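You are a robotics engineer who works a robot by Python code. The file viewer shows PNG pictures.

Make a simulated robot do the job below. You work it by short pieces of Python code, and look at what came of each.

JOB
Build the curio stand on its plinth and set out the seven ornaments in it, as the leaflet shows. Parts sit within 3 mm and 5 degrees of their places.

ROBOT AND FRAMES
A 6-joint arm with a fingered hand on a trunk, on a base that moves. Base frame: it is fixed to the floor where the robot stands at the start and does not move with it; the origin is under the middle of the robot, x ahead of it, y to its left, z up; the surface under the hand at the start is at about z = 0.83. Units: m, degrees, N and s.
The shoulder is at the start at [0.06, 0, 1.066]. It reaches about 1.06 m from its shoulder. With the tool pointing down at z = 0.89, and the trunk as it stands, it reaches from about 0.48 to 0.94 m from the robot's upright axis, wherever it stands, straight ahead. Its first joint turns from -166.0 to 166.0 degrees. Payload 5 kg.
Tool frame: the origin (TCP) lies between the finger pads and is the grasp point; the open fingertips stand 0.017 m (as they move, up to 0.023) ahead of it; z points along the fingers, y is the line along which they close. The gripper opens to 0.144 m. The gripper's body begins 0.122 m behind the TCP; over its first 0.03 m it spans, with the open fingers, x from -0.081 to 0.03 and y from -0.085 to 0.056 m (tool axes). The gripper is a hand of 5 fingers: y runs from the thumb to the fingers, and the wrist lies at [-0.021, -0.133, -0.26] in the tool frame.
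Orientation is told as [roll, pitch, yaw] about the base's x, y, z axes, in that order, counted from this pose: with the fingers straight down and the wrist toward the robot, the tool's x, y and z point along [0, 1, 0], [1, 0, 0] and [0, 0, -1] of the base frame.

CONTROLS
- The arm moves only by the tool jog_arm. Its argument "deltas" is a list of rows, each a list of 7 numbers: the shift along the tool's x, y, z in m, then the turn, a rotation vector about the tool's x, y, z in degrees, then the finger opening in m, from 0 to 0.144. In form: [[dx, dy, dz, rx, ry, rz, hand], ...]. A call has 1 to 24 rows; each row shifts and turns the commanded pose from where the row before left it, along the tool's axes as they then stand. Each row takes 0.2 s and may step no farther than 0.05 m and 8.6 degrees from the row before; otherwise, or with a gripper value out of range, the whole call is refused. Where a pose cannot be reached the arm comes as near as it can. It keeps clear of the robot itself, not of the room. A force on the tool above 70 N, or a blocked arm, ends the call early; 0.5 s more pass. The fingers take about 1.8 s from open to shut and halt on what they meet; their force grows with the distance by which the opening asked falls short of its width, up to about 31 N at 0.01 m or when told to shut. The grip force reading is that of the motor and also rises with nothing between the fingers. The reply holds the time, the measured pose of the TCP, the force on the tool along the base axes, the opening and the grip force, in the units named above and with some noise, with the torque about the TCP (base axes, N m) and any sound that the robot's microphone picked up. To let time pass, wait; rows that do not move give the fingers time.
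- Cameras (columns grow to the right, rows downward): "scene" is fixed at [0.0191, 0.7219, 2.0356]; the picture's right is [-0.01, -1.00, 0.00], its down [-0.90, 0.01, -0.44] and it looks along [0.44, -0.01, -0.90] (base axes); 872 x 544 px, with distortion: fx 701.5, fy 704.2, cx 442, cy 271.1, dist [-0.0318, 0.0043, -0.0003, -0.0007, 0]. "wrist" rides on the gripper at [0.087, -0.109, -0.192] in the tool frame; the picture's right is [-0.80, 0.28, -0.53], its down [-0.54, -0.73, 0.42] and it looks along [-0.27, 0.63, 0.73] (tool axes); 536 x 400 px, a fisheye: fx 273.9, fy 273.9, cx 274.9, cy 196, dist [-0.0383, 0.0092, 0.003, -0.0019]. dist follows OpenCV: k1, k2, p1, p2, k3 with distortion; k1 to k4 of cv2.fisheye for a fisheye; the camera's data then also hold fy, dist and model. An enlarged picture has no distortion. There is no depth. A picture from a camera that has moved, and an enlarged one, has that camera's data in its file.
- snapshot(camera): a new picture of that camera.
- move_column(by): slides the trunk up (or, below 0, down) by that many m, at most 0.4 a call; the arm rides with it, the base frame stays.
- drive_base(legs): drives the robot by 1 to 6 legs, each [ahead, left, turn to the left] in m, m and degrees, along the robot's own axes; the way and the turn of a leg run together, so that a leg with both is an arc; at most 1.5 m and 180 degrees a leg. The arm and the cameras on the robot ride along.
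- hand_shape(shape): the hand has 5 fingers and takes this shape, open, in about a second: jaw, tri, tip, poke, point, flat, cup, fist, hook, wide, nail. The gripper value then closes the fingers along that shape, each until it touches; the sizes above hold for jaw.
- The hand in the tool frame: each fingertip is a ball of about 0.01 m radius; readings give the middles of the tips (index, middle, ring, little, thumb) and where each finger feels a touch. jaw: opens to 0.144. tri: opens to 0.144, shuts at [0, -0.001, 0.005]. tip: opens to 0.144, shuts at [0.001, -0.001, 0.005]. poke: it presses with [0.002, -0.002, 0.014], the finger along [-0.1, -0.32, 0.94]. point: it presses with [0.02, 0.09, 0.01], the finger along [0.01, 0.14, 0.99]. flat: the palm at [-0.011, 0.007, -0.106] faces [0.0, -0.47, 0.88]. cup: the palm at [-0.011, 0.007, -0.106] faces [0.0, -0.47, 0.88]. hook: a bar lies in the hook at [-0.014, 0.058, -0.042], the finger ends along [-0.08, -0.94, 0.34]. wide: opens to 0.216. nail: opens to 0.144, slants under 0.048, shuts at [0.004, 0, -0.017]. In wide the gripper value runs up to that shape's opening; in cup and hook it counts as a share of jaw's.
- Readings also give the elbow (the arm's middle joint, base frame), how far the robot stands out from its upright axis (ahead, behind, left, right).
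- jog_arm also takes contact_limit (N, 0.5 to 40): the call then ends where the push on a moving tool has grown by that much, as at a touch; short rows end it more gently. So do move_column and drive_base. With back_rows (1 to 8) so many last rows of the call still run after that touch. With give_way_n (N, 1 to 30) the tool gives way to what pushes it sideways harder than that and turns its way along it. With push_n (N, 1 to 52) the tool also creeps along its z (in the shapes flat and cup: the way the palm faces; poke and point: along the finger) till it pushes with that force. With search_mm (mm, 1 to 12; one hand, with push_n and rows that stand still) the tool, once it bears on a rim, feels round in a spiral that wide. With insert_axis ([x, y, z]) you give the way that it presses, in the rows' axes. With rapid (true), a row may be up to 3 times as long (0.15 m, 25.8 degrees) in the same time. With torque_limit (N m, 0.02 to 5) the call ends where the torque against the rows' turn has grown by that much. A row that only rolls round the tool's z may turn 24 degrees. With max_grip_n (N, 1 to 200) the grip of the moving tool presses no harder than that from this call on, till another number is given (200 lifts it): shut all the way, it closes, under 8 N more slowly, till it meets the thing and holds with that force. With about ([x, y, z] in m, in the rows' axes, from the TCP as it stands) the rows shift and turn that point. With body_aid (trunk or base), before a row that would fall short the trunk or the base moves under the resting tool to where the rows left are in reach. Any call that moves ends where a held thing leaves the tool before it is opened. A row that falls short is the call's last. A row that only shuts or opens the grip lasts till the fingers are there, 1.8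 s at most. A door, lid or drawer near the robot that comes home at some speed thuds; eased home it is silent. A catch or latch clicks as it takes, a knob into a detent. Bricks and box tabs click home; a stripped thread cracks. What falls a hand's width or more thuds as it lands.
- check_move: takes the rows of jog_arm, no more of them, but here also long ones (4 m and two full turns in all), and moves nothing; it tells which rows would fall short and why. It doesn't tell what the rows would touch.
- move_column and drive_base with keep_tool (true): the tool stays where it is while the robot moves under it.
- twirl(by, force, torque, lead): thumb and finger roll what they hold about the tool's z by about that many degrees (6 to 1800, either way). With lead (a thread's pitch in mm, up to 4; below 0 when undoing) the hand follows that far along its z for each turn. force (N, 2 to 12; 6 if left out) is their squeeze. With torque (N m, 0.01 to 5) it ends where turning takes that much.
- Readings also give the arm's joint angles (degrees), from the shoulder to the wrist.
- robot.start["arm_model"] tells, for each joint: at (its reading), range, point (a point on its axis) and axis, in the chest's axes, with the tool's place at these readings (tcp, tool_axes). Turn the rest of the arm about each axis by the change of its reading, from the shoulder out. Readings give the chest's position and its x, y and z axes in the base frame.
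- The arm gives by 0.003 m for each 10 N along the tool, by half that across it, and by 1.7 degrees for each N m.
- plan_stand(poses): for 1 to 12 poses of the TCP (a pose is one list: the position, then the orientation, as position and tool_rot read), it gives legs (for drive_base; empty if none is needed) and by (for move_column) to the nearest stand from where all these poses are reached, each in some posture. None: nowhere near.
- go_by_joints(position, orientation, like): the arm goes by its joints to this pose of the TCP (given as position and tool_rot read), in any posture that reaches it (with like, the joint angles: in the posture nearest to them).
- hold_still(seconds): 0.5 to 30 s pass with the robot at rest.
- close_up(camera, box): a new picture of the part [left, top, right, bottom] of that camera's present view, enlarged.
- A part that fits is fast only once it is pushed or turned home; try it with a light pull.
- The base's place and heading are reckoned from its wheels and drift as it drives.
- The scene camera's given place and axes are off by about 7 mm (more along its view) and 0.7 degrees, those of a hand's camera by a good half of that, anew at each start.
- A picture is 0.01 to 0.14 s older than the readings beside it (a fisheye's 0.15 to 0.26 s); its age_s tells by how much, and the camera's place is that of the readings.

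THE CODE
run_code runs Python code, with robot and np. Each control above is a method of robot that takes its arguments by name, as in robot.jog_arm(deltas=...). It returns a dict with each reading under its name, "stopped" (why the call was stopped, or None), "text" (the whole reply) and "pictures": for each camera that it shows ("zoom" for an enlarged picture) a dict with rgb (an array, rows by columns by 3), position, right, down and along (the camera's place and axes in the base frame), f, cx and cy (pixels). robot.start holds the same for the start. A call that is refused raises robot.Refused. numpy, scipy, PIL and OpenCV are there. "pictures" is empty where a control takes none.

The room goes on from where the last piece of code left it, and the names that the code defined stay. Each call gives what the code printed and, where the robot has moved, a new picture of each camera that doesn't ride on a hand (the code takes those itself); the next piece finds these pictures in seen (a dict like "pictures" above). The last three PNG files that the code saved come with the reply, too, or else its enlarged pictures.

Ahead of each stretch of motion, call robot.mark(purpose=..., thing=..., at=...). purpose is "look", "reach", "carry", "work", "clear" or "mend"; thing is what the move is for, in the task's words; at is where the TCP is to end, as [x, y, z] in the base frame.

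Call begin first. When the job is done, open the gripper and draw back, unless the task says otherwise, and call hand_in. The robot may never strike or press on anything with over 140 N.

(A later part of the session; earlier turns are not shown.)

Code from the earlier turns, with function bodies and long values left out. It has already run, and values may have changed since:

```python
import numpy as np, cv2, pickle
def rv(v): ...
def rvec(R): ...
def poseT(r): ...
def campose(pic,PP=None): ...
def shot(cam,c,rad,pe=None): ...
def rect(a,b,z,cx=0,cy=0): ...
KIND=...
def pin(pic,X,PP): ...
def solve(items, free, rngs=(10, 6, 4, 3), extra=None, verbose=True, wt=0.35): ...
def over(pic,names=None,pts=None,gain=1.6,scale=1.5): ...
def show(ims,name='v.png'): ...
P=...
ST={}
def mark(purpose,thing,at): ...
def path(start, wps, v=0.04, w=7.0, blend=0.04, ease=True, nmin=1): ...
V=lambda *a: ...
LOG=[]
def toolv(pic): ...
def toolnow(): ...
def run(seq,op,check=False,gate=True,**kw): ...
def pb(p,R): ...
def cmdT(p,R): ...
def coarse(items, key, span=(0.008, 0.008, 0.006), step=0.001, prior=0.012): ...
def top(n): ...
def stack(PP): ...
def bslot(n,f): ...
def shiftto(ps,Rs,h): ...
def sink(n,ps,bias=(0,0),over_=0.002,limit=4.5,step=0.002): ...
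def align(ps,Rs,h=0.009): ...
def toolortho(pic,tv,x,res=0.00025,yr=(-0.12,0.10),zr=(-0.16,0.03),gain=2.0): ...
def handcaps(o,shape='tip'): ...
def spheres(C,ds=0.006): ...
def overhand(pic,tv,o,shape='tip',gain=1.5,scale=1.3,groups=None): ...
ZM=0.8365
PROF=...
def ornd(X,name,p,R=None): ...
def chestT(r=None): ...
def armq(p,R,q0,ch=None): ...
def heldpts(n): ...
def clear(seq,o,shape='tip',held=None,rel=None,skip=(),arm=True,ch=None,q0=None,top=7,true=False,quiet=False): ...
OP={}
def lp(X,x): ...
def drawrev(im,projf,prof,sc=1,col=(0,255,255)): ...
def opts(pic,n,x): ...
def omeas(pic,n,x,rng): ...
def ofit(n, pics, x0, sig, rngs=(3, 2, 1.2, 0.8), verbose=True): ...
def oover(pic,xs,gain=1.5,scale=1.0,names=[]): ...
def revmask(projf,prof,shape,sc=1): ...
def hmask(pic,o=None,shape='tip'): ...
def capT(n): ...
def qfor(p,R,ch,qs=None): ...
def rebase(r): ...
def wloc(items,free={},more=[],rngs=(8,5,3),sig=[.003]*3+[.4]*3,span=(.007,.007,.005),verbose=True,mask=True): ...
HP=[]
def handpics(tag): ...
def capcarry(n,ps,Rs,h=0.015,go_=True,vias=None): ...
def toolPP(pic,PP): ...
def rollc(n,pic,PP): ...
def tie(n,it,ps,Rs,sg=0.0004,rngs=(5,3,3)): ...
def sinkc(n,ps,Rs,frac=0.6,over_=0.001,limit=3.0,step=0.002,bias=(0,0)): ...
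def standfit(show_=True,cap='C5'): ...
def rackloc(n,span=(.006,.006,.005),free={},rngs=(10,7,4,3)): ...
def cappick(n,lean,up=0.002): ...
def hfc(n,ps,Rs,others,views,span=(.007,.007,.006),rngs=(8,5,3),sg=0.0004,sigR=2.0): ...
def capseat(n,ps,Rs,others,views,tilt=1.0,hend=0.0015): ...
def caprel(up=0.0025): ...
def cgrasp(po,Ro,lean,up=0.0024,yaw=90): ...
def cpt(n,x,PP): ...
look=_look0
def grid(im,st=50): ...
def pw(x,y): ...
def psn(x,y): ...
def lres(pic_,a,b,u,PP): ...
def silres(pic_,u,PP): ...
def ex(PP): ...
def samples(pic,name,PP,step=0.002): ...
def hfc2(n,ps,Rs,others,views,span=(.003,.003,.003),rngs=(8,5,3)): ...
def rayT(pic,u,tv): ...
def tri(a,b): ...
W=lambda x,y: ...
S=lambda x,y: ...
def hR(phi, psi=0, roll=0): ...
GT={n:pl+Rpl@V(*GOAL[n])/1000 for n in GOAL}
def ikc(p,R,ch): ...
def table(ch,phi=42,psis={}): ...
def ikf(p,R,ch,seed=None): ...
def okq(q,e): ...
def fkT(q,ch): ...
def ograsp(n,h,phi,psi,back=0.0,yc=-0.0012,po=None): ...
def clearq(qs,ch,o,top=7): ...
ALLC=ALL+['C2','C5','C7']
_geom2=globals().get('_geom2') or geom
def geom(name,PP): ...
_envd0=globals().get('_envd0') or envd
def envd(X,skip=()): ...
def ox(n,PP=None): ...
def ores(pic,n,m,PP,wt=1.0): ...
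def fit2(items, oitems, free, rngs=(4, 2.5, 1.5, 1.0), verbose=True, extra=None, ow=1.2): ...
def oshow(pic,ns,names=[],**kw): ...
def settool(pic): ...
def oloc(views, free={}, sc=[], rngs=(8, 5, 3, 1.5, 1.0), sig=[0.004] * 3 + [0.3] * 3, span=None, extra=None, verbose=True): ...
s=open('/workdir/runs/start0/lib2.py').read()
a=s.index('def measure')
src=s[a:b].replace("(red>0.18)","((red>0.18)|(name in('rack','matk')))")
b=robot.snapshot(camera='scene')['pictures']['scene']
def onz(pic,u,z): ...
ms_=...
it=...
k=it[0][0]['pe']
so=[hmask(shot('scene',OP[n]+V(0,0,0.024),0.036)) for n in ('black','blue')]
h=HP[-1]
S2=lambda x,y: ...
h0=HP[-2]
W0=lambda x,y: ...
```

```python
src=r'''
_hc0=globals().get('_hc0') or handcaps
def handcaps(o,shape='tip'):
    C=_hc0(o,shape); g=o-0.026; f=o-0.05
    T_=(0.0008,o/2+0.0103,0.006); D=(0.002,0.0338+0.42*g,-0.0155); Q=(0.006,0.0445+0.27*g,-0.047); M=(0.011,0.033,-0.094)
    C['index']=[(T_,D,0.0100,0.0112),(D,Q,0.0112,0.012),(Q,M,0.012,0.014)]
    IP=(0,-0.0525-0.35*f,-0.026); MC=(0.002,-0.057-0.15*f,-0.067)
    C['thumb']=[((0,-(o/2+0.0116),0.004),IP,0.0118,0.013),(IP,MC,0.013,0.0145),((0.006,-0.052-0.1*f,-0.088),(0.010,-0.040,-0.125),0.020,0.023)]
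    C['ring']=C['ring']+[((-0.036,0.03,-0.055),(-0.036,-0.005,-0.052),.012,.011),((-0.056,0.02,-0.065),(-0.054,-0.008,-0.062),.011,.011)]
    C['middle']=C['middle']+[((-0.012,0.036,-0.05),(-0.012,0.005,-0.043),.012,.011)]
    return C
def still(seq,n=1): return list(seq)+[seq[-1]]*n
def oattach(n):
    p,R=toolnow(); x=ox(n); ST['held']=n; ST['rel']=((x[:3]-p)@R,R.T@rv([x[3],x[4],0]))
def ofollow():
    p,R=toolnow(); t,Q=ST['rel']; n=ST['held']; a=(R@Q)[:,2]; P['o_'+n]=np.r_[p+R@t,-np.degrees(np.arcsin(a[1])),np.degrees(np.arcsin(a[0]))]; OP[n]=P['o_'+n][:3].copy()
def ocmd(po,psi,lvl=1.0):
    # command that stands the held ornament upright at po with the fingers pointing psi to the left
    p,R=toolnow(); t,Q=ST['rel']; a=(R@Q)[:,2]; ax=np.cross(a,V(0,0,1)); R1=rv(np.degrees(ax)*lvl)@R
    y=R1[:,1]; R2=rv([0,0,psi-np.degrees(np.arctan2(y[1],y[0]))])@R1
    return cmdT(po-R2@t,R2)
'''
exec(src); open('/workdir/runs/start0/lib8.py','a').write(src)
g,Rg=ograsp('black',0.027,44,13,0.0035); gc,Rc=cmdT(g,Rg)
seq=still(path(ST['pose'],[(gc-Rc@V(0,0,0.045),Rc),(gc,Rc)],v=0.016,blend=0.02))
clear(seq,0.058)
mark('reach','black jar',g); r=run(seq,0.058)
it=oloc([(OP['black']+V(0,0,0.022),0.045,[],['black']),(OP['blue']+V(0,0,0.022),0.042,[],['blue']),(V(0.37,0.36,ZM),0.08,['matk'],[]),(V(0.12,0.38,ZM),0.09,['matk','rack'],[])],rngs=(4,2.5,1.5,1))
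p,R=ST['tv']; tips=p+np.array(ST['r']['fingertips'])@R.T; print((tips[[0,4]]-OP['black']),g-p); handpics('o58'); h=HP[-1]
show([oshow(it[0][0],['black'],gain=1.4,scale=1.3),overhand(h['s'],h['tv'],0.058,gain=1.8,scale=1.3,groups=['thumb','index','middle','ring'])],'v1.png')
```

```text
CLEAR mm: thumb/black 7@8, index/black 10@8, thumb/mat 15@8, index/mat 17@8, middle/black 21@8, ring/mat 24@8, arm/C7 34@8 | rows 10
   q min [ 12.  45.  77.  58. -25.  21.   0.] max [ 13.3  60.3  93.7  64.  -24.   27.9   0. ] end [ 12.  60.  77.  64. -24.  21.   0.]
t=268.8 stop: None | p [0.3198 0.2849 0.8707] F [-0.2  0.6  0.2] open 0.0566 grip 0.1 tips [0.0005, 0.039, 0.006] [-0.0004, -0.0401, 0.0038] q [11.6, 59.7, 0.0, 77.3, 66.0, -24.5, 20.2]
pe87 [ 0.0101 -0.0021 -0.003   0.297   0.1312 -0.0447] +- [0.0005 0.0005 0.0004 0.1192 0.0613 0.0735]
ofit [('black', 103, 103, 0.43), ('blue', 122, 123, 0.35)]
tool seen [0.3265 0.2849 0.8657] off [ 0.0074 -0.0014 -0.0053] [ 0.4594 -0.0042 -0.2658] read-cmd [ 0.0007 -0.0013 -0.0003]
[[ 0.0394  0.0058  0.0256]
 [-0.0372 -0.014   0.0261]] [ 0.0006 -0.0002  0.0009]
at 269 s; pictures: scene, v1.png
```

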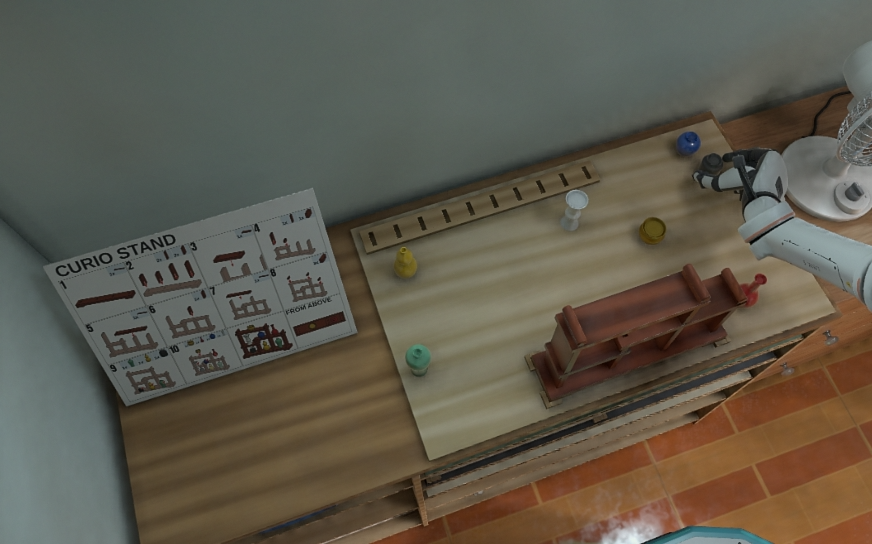

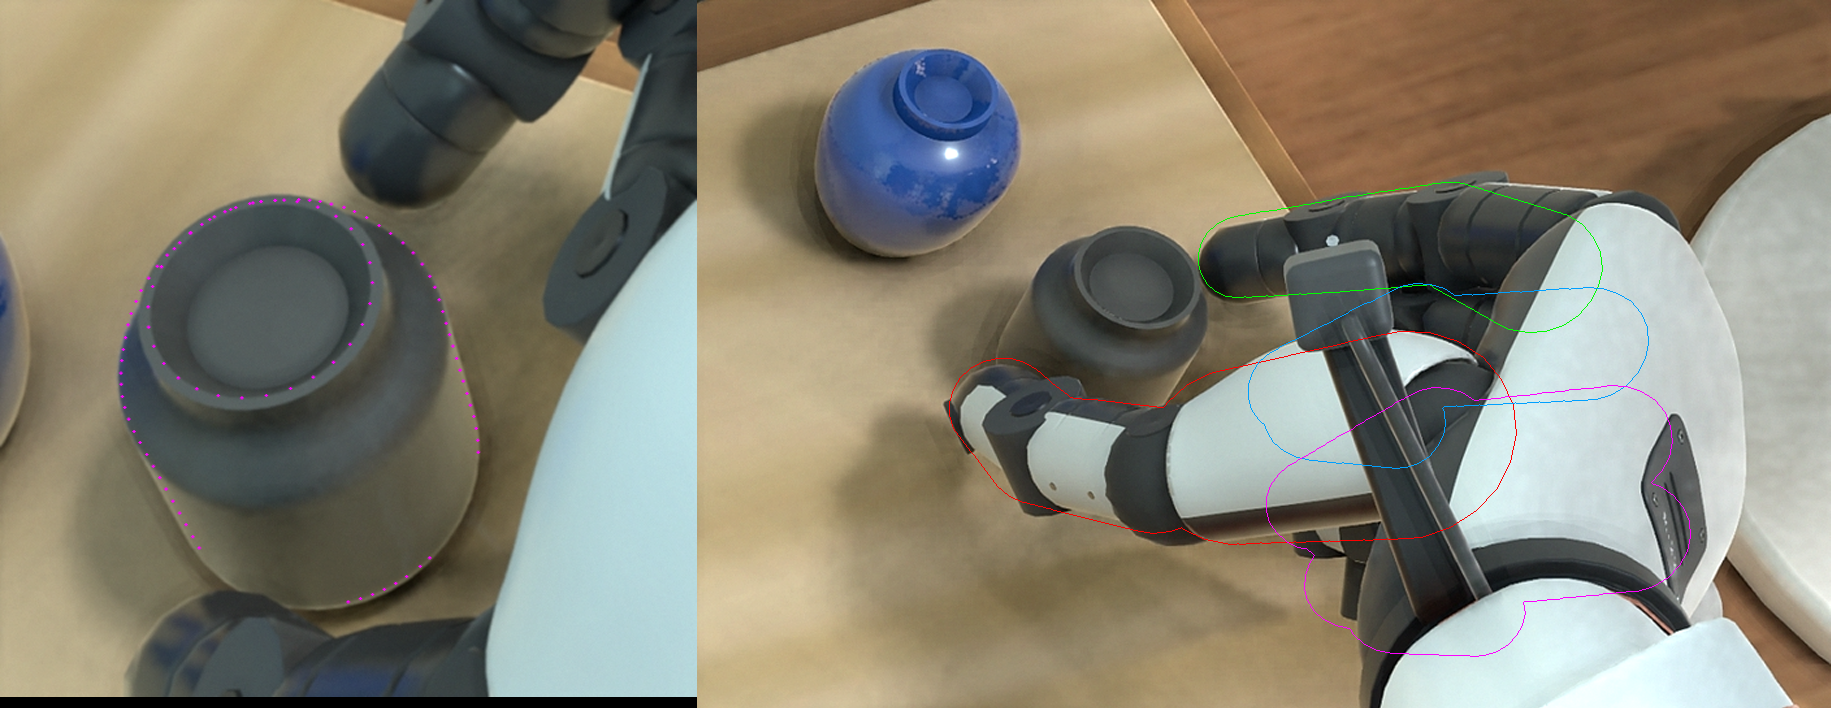

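```python
_hc1=globals().get('_hc1') or handcaps
def handcaps(o,shape='tip'):
    C=_hc1(o,shape); a,b,c=C['thumb']; C['thumb']=[(a[0],a[1],0.012,0.014),(b[0],b[1],0.014,0.0155),c]; return C
p,R=ST['pose']; p2=p+V(0.0005,0,0.001)
r=run([(p2,R),(p2,R),(p2,R)],[0.054,0.0,0.0],max_grip_n=16)
def otrack(n,views,scr=0.04,sig=[.003,.003,0,0,0],rngs=(4,2.5,1.5,1),span=None,sc_parts=[],extra=None):
    H=PROF[n][-1][0]/1000; c=ox(n)[:3]+V(0,0,H/2); rad=max(0.042,H/2+0.012)
    s1=hmask(shot('scene',c,max(scr,H/2+0.005)))
    it=oloc([(c,rad,sc_parts,[n])]+views,free={'o_'+n:(None,sig)},sc=[(s1,sc_parts,[n])],rngs=rngs,span=span,extra=extra)
    show([oshow(it[0][0],[n],sc_parts,gain=1.4,scale=1.4),oshow(s1,[n],sc_parts,gain=1.6,scale=1.3)],'v1.png'); return it,s1
VB=[(OP['blue']+V(0,0,0.022),0.042,[],['blue']),(V(0.37,0.36,ZM),0.08,['matk'],[]),(V(0.12,0.38,ZM),0.09,['matk','rack'],[])]
it,s1=otrack('black',VB,sig=[.002,.002,.0002,1,1])
oattach('black'); print(ST['rel'][0]); p,R=ST['tv']; tips=p+np.array(ST['r']['fingertips'])@R.T; print((tips[[0,4]]-OP['black']))
```

```text
t=271.4 stop: None | p [0.3193 0.2863 0.8713] F [ 0.1 -0.1  0.8] open 0.0359 grip 15.7 tips [-0.0003, 0.0263, 0.0052] [-0.0011, -0.0292, 0.004] q [11.6, 59.5, 0.0, 77.4, 66.2, -24.5, 19.9]
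   > mean force: [-0.29, 0.06, -0.07]
   > touch: [[0.0006, 0.0195, 0.0078], -, -, -, [0.0006, -0.0209, 0.0049]]
pe88 [ 0.0106 -0.0033 -0.0013  0.1332  0.1314  0.0816] +- [0.0005 0.0005 0.0004 0.1272 0.0645 0.0782]
o_black [ 0.3253  0.2929  0.8366  0.0141 -0.6774] +- [0.0004 0.0004 0.0002 0.5459 0.6631]
ofit [('black', 78, 78, 0.28), ('blue', 122, 122, 0.2), ('black', 71, 72, 0.37)]
tool seen [0.3268 0.2849 0.868 ] off [ 0.0072 -0.0013 -0.0039] [ 0.2616 -0.0358 -0.2842] read-cmd [-0.0003  0.     -0.0007]
[-0.0169  0.0002  0.0278]
[[ 0.0263  0.0013  0.0277]
 [-0.0275 -0.0124  0.0278]]
at 271 s; pictures: scene, v1.png
```

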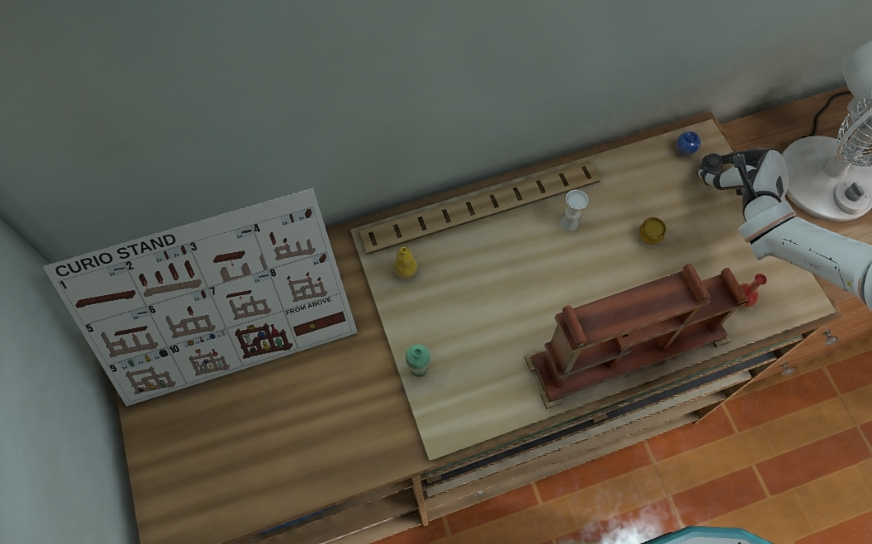

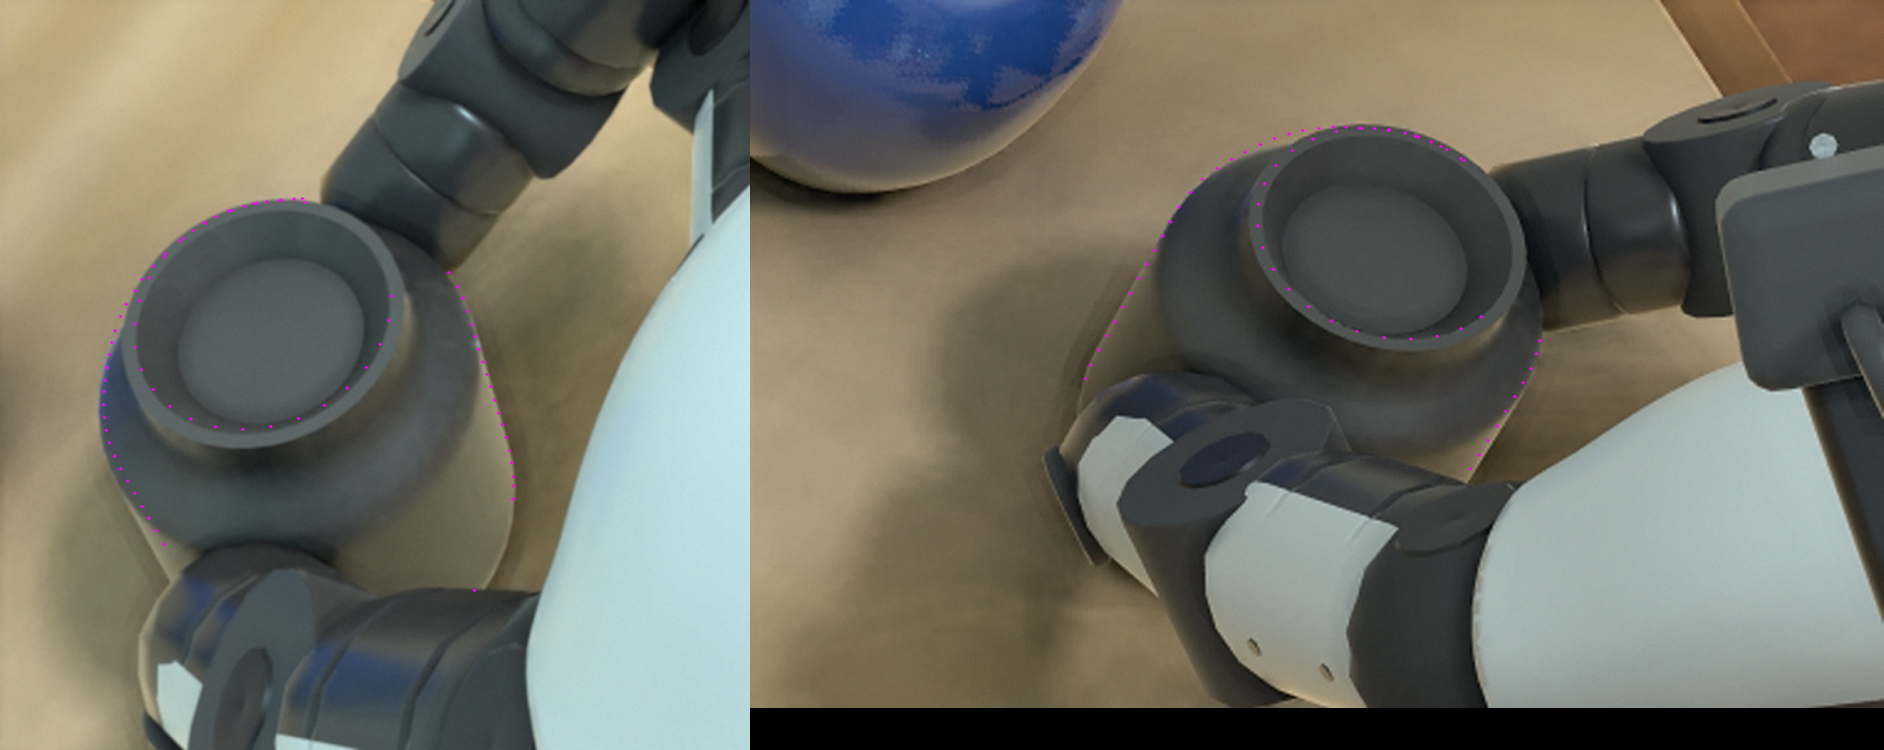

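```python
def proffit(n,obs,its=4,rg=1.5,sr=1.5):
    # obs: [(pic,x)]
    for _ in range(its):
        pr=np.array(PROF[n],float); K=len(pr); rowsA=[];b=[]
        for pic,x in obs:
            pc,Rc=campose(pic); s=pic['f']/((x[:3]-pc)@Rc[:,2])/1000; m=omeas(pic,n,x,max(rg*s,2.5))
            if not m: continue
            L,nn,uv,_=m; R=rv([x[3],x[4],0]); f=lambda L:((pin(pic,L@R.T+x[:3],P)[0]-uv)*nn).sum(1)/s
            e=f(L); rad=L*V(1,1,0); rad/=np.linalg.norm(rad,axis=1,keepdims=True); dr=(f(L+rad*1e-4)-e)/0.1; dz=(f(L+V(0,0,1e-4))-e)/0.1
            Wt=np.stack([np.interp(L[:,2]*1000,pr[:,0],np.eye(K)[i]) for i in range(K)],1); w=1/np.sqrt(1+(e/0.4)**2)
            rowsA.append(np.c_[Wt*dr[:,None],(Wt*dz[:,None])[:,1:]]*w[:,None]); b.append(-e*w)
        A=np.concatenate(rowsA);b=np.concatenate(b); y=np.linalg.solve(A.T@A+np.eye(2*K-1)/sr**2,A.T@b)
        pr[:,1]+=y[:K]; pr[1:,0]+=y[K:]; pr[:,0]=np.maximum.accumulate(pr[:,0]+np.arange(K)*1e-3)-1e-9; pr[0,0]=0; PROF[n]=[tuple(np.round(a,2)) for a in pr]
    print(n,[(float(a),float(b)) for a,b in PROF[n]],np.median(np.abs(b)))
PROF['black']=[(0,18),(3,20.8),(30,20.8),(35,18.8),(37.5,15.2),(43,15.2)]
x_old=V(0.3241,0.2923,ZM,0,0)
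proffit('black',[(so[0],x_old),(LOG[-3]['it'][0][0],x_old),(LOG[-2]['it'][0][0],x_old)])
it,s1=otrack('black',VB,sig=[.002,.002,.0002,1,1]); oattach('black'); print(ST['rel'][0])
def bestdepth(n,o,psis,dus,vs,dz=0.0,need=0.003):
    for psi in psis:
        res=[]
        for du in dus:
            for v in vs:
                pc,Rc=ocmd(GT[n]*V(1,0,1)+V(du,v,dz),psi); L,_=clear([(pc,Rc)],o,skip=(n,'plinth'),arm=False,quiet=True)
                if L[0][1][0]>=need: res.append((du,v,L[0][0][0],L[0][0][1],round(L[0][1][0]*1000,1))); break
        print(psi,res)
bestdepth('black',0.045,(0,6,12,18),(-0.002,0,0.002,0.004),np.arange(-0.02,-0.05,-0.001))
```

```text
black [(0.0, 18.16), (3.16, 21.15), (31.82, 21.02), (34.99, 19.27), (37.5, 15.19), (43.12, 15.26)] 0.1650009876526067
pe89 [ 0.0108 -0.0032 -0.0011  0.0739  0.1505  0.0949] +- [0.0005 0.0005 0.0004 0.12   0.0638 0.0767]
o_black [ 0.3247  0.2924  0.8366 -0.2245 -0.3768] +- [0.0004 0.0003 0.0002 0.5317 0.5996]
ofit [('black', 71, 71, 0.12), ('blue', 123, 123, 0.24), ('black', 68, 68, 0.16)]
tool seen [0.3269 0.2849 0.8681] off [ 0.0073 -0.0013 -0.0038] [ 0.2023 -0.0168 -0.2708] read-cmd [-0.0003  0.     -0.0007]
[-0.0171 -0.0006  0.0276]
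0 [(-0.002, np.float64(-0.03500000000000002), np.str_('thumb'), 'M6', np.float64(3.1)), (0, np.float64(-0.034000000000000016), np.str_('thumb'), 'M6', np.float64(3.5)), (0.002, np.float64(-0.033000000000000015), np.str_('index'), 'M9', np.float64(3.5)), (0.004, np.float64(-0.03500000000000002), np.str_('index'), 'M9', np.float64(3.6))]
6 [(-0.002, np.float64(-0.032000000000000015), np.str_('index'), 'M9', np.float64(3.4)), (0, np.float64(-0.034000000000000016), np.str_('index'), 'M9', np.float64(3.3)), (0.002, np.float64(-0.03600000000000002), np.str_('index'), 'M9', np.float64(3.0)), (0.004, np.float64(-0.03800000000000002), np.str_('index'), 'M9', np.float64(3.2))]
12 [(-0.002, np.float64(-0.03600000000000002), np.str_('index'), 'M9', np.float64(3.3)), (0, np.float64(-0.03800000000000002), np.str_('index'), 'M9', np.float64(3.3)), (0.002, np.float64(-0.04000000000000002), np.str_('index'), 'M9', np.float64(3.5)), (0.004, np.float64(-0.04200000000000002), np.str_('index'), 'M9', np.float64(3.7))]
18 [(-0.002, np.float64(-0.04000000000000002), np.str_('index'), 'M9', np.float64(3.2)), (0, np.float64(-0.04200000000000002), np.str_('index'), 'M9', np.float64(3.7)), (0.002, np.float64(-0.043000000000000024), np.str_('index'), 'M9', np.float64(3.3)), (0.004, np.float64(-0.045000000000000026), np.str_('index'), 'M9', np.float64(3.7))]
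at 271 s; pictures: v1.png
```

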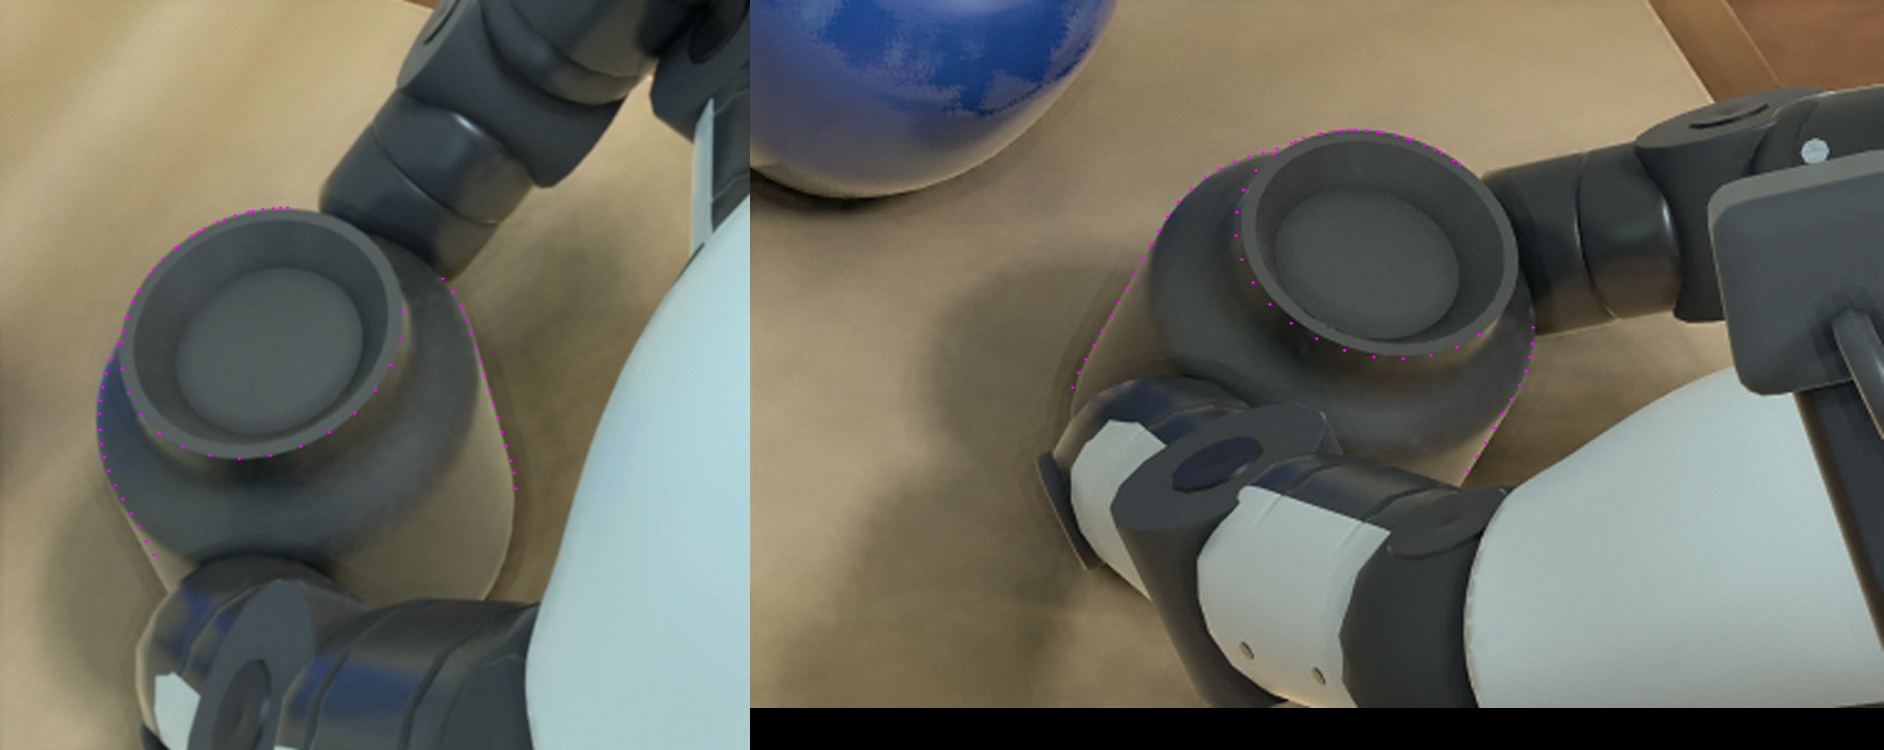

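```python
def oplan(n,po,psi,vias,lift=0.015,front=-0.075,up=0.008,v=0.04):
    pc,Rc=ocmd(po,psi); p,R=ST['pose']; d=pc-po
    s1=path((p,R),[(p+V(0,0,lift),R)],v=0.008,ease=False)
    end=V(pc[0],front+d[1],pc[2]+up)
    wps=[(V(*x),rv(rvec(Rc@R.T)*f)@R) for x,f in vias]+[(end,Rc)]
    return s1+still(path(s1[-1],wps,v=v,blend=0.05)),pc,Rc
SET=V(GT['black'][0],-0.031,GT['black'][2])
p=ST['pose'][0]
seq,pc,Rc=oplan('black',SET,3,[(p+V(-0.01,-0.01,0.13),0.1),((0.10,0.11,1.165),0.6),((-0.075,-0.085,1.165),1.0),((-0.108,-0.095,1.03),1.0)],front=-0.068,up=0.010)
L,Q=clear(seq[2:],0.036,held='black',top=9); print(len(seq)); run(seq,0.0,check=True)
print(robot.plan_stand(poses=[pb(pc,Rc),pb(*seq[-1]),pb(*seq[-6])])['text'])
```

```text
CLEAR mm: held/plinth 13@26, held/blue 21@0, held/bS 23@25, held/mat 26@0, held/bL 33@20, index/bS 35@25, index/M9 36@26, palm/fan 36@3, index/plinth 37@26 | rows 28
   q min [-52.  -1.  79.  68. -84.  -5.   0.] max [ 12.2  56.9 126.7 143.1 -22.4  53.3   0. ] end [-50.  35. 122. 127. -71.  53.   0.]
30
30 every row is in reach
fingertips at the last pose, as now bent (base frame): [[0.333, 0.423, 1.052], [0.255, 0.424, 1.104], [0.232, 0.418, 1.094], [0.216, 0.412, 1.087], [0.311, 0.474, 1.052]]
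legs: []
by: 0.0
at 271 s; pictures: scene
```

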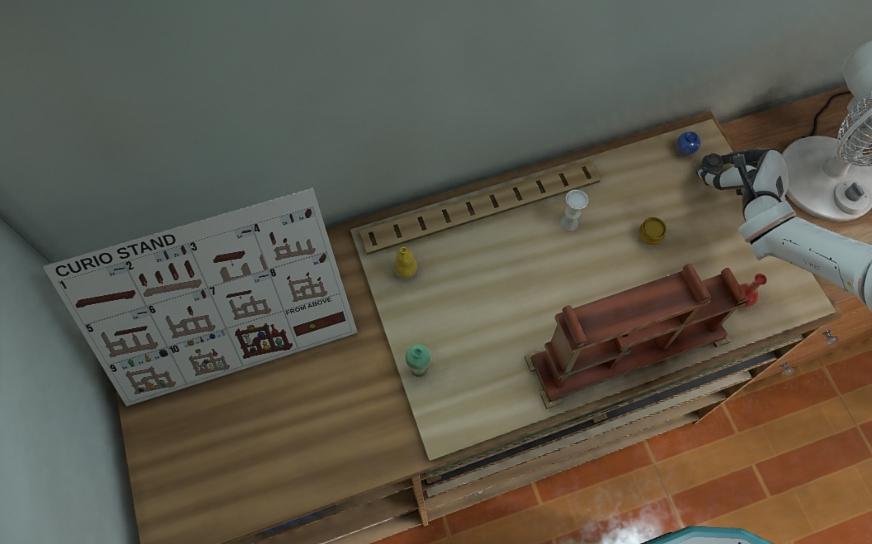

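```python
def ocarry(n,thing,po,psi,vias,o,lift=0.02,front=-0.068,up=0.010,go_=True,minclear=0.011,end=None):
    pc,Rc=ocmd(po,psi); p,R=ST['pose']; d=pc-po
    s1=path((p,R),[(p+V(0,0,lift),R)],v=0.008,ease=False)
    end=V(pc[0],front+d[1],pc[2]+up) if end is None else pc+end
    wps=[(V(*x),rv(rvec(Rc@R.T)*f)@R) for x,f in vias]+[(end,Rc)]
    for v in (0.04,0.043,0.046,0.049):
        s2=still(path(s1[-1],wps,v=v,w=7.5,blend=0.05))
        if len(s1)+len(s2)<=24 or (v==0.049): break
    if len(s1)+len(s2)>24:
        for v in (0.04,0.043,0.046,0.049):
            s2=still(path(s1[-1],wps,v=v,w=7.5,blend=0.05))
            if len(s2)<=24: break
    L,Q=clear(s2,o,held=n,top=8); print(len(s1),len(s2),v)
    if not go_: return s1,s2
    assert L[0][1][0]>=minclear
    mark('carry',thing,pc+ST['off'])
    if len(s1)+len(s2)<=24: return run(s1+s2,0.0)
    r=run(s1,0.0); assert r['gripper_force']>8 and not r['stopped']
    return run(s2,0.0)
vias=[(p+V(-0.015,-0.015,0.13),0.1),((0.10,0.11,1.16),0.6),((-0.075,-0.085,1.16),1.0),((-0.108,-0.095,1.03),1.0)]
r=ocarry('black','black jar',SET,3,vias,0.036)
ofollow(); print(ox('black'))
k,it=look([(ox('black')[:3]+V(0,0.02,0.03),0.075,[]),(V(-0.05,-0.02,0.98),0.12,[])]); s1=shot('scene',ox('black')[:3]+V(0,0.0,0.03),0.075)
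show([oshow(a,['black'],ALLC,gain=1.4,scale=1.5) for a,_ in it],'v1.png'); show(overhand(s1,toolnow(),0.035,gain=1.7,scale=1.6,groups=['thumb','index']),'v2.png')
```

```text
CLEAR mm: held/plinth 13@22, held/blue 22@0, held/bS 23@21, held/bL 32@17, held/C5 33@12, held/mat 33@0, index/bS 35@21, index/M9 36@22 | rows 24
   q min [-52.  -0.  79.  69. -84.  -3.   0.] max [ 12.1  56.  126.7 142.7 -22.8  53.3   0. ] end [-50.  35. 122. 127. -71.  53.   0.]
3 24 0.046
t=272.5 stop: None | p [0.3198 0.2867 0.8919] F [ 0.5  0.8 -0.6] open 0.0357 grip 16.0 tips [-0.0003, 0.0263, 0.0052] [-0.0011, -0.0292, 0.004] q [11.5, 57.1, 0.0, 78.3, 69.5, -23.7, 16.1]
   > touch: [[0.0016, 0.0204, 0.0071], -, -, -, [0.0006, -0.0218, 0.0054]]
t=278.1 stop: None | p [-0.1058 -0.0748  0.9096] F [-0.5 -0.3 -0.9] open 0.0361 grip 15.8 tips [-0.0003, 0.0263, 0.0052] [-0.0011, -0.0292, 0.004] q [-50.1, 34.4, 0.0, 121.8, 127.6, -71.0, 51.8]
   > touch: [[0.0009, 0.0193, 0.0068], -, -, -, [0.0005, -0.021, 0.0046]]
[-0.1009 -0.068   0.8708 -0.     -0.    ]
at 278 s; pictures: scene, v1.png, v2.png
```

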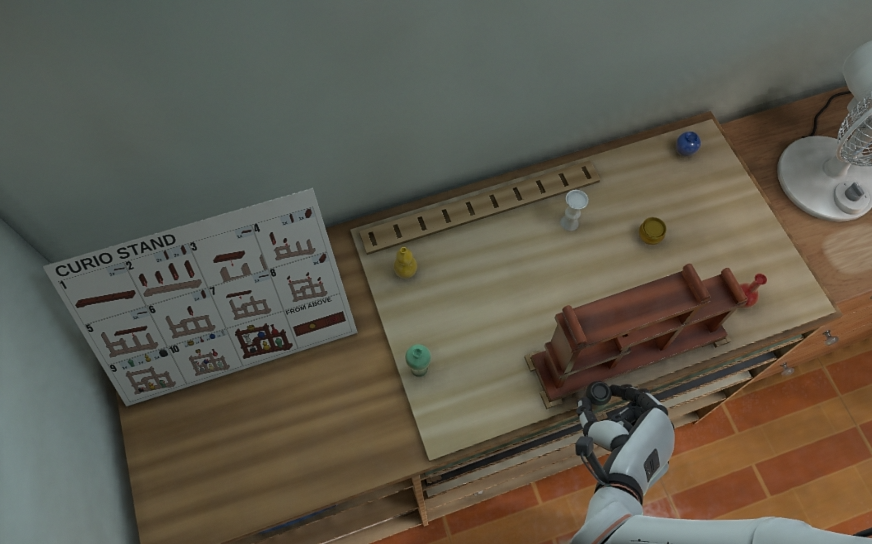

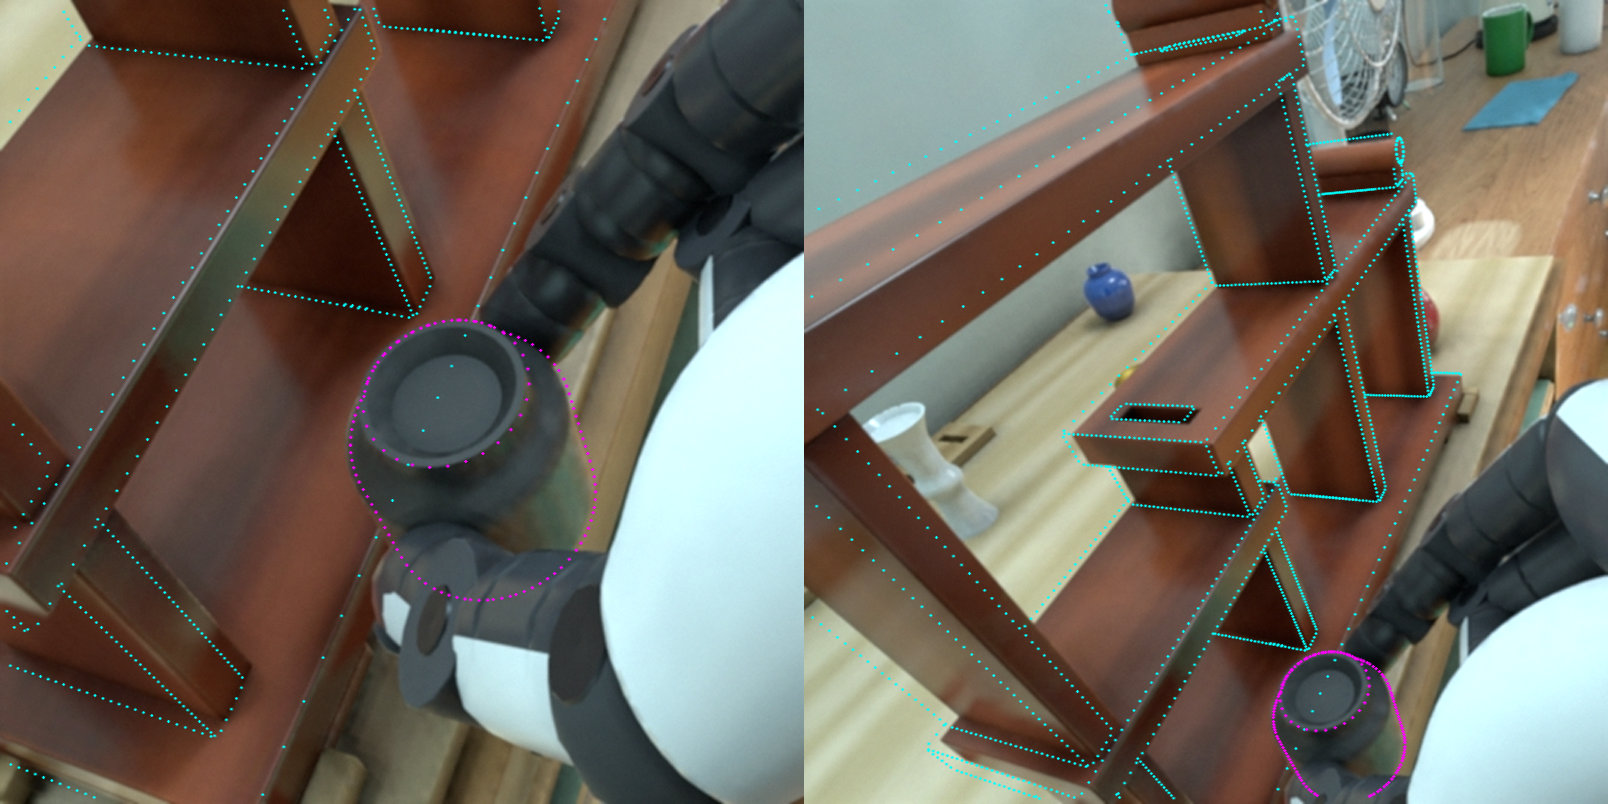

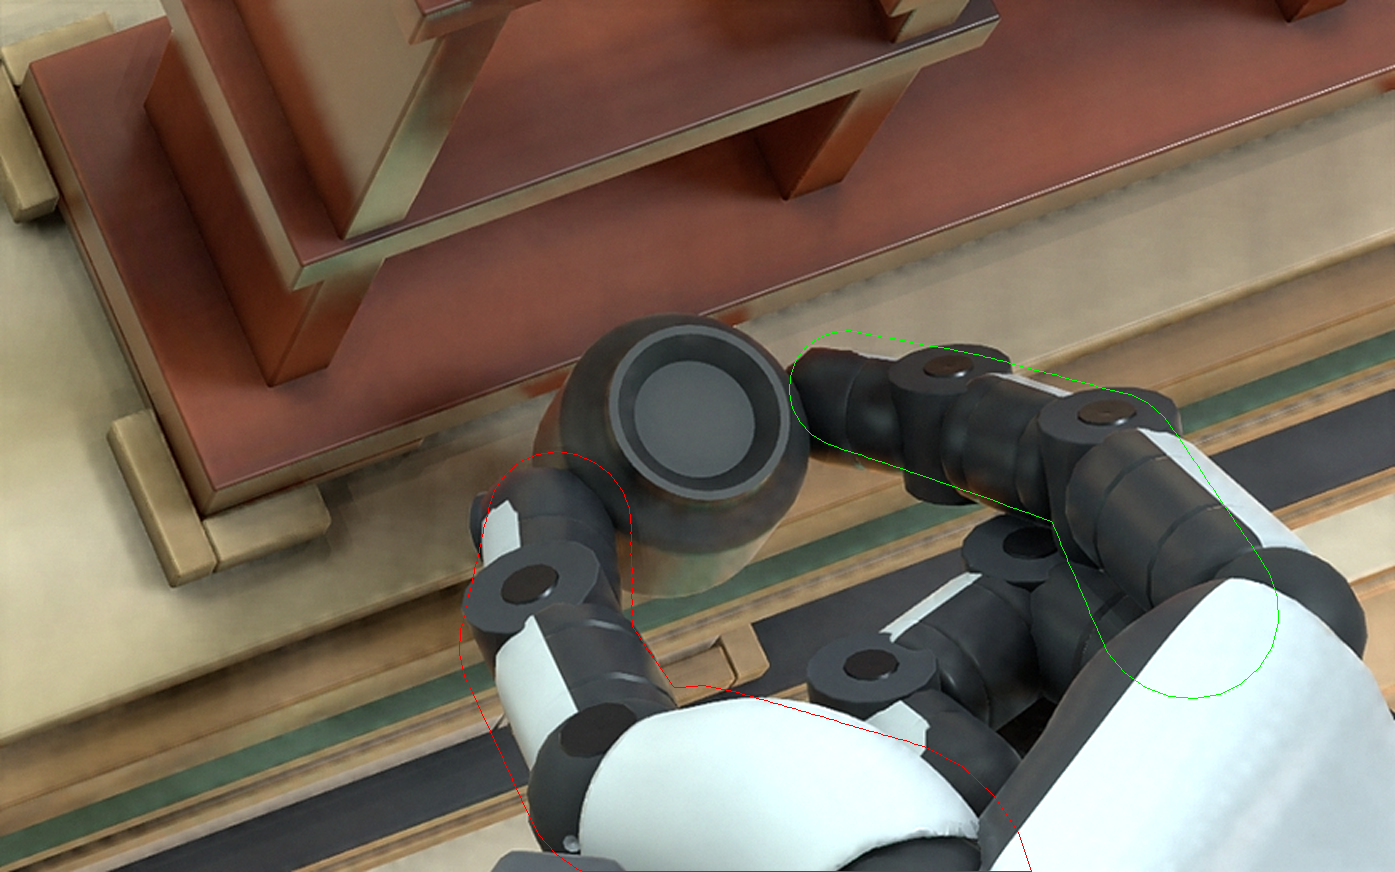

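```python
VS=[(V(-0.09,-0.02,0.95),0.06,ALLC,[]),(V(0.04,-0.02,0.96),0.09,ALLC,[])]
it,s1=otrack('black',VS,sig=[.002,.002,.002,1.5,1.5],span=(.007,.007,.006),sc_parts=['plinth','M6','M9','bS'],rngs=(3,2,1.3,1))
old=ST['rel']; oattach('black'); print(old[0],ST['rel'][0],rvec(ST['rel'][1]@old[1].T))
handpics('black'); h=HP[-1]
show([grid(overhand(h['s'],h['tv'],0.034,gain=1.9,scale=1.9,groups=['thumb','index']))],'v2.png'); show([grid(overhand(h['w'],h['tv'],0.034,gain=2.0,scale=2.0,groups=['thumb','index']))],'v3.png')
```

```text
coarse pe91 [-0.004 -0.001  0.004]
pe91 [ 0.0054 -0.0047 -0.0012  0.015  -0.0892  0.0525] +- [0.0001 0.0003 0.0002 0.0522 0.0326 0.0367]
o_black [-0.1043 -0.0687  0.8747 -0.1195 -0.1886] +- [0.0004 0.0003 0.0006 0.4237 0.584 ]
ofit [('black', 72, 72, 0.15), ('black', 95, 95, 0.13)]
tool seen [-0.1033 -0.0773  0.9062] off [ 0.0038 -0.0027  0.    ] [ 0.0211 -0.1189 -0.1913] read-cmd [ 0.0014 -0.0002  0.0035]
[-0.0171 -0.0006  0.0276] [-0.0165 -0.0005  0.0282] [ 6.9653  0.0296 -6.862 ]
at 278 s; pictures: v1.png, v2.png, v3.png
```

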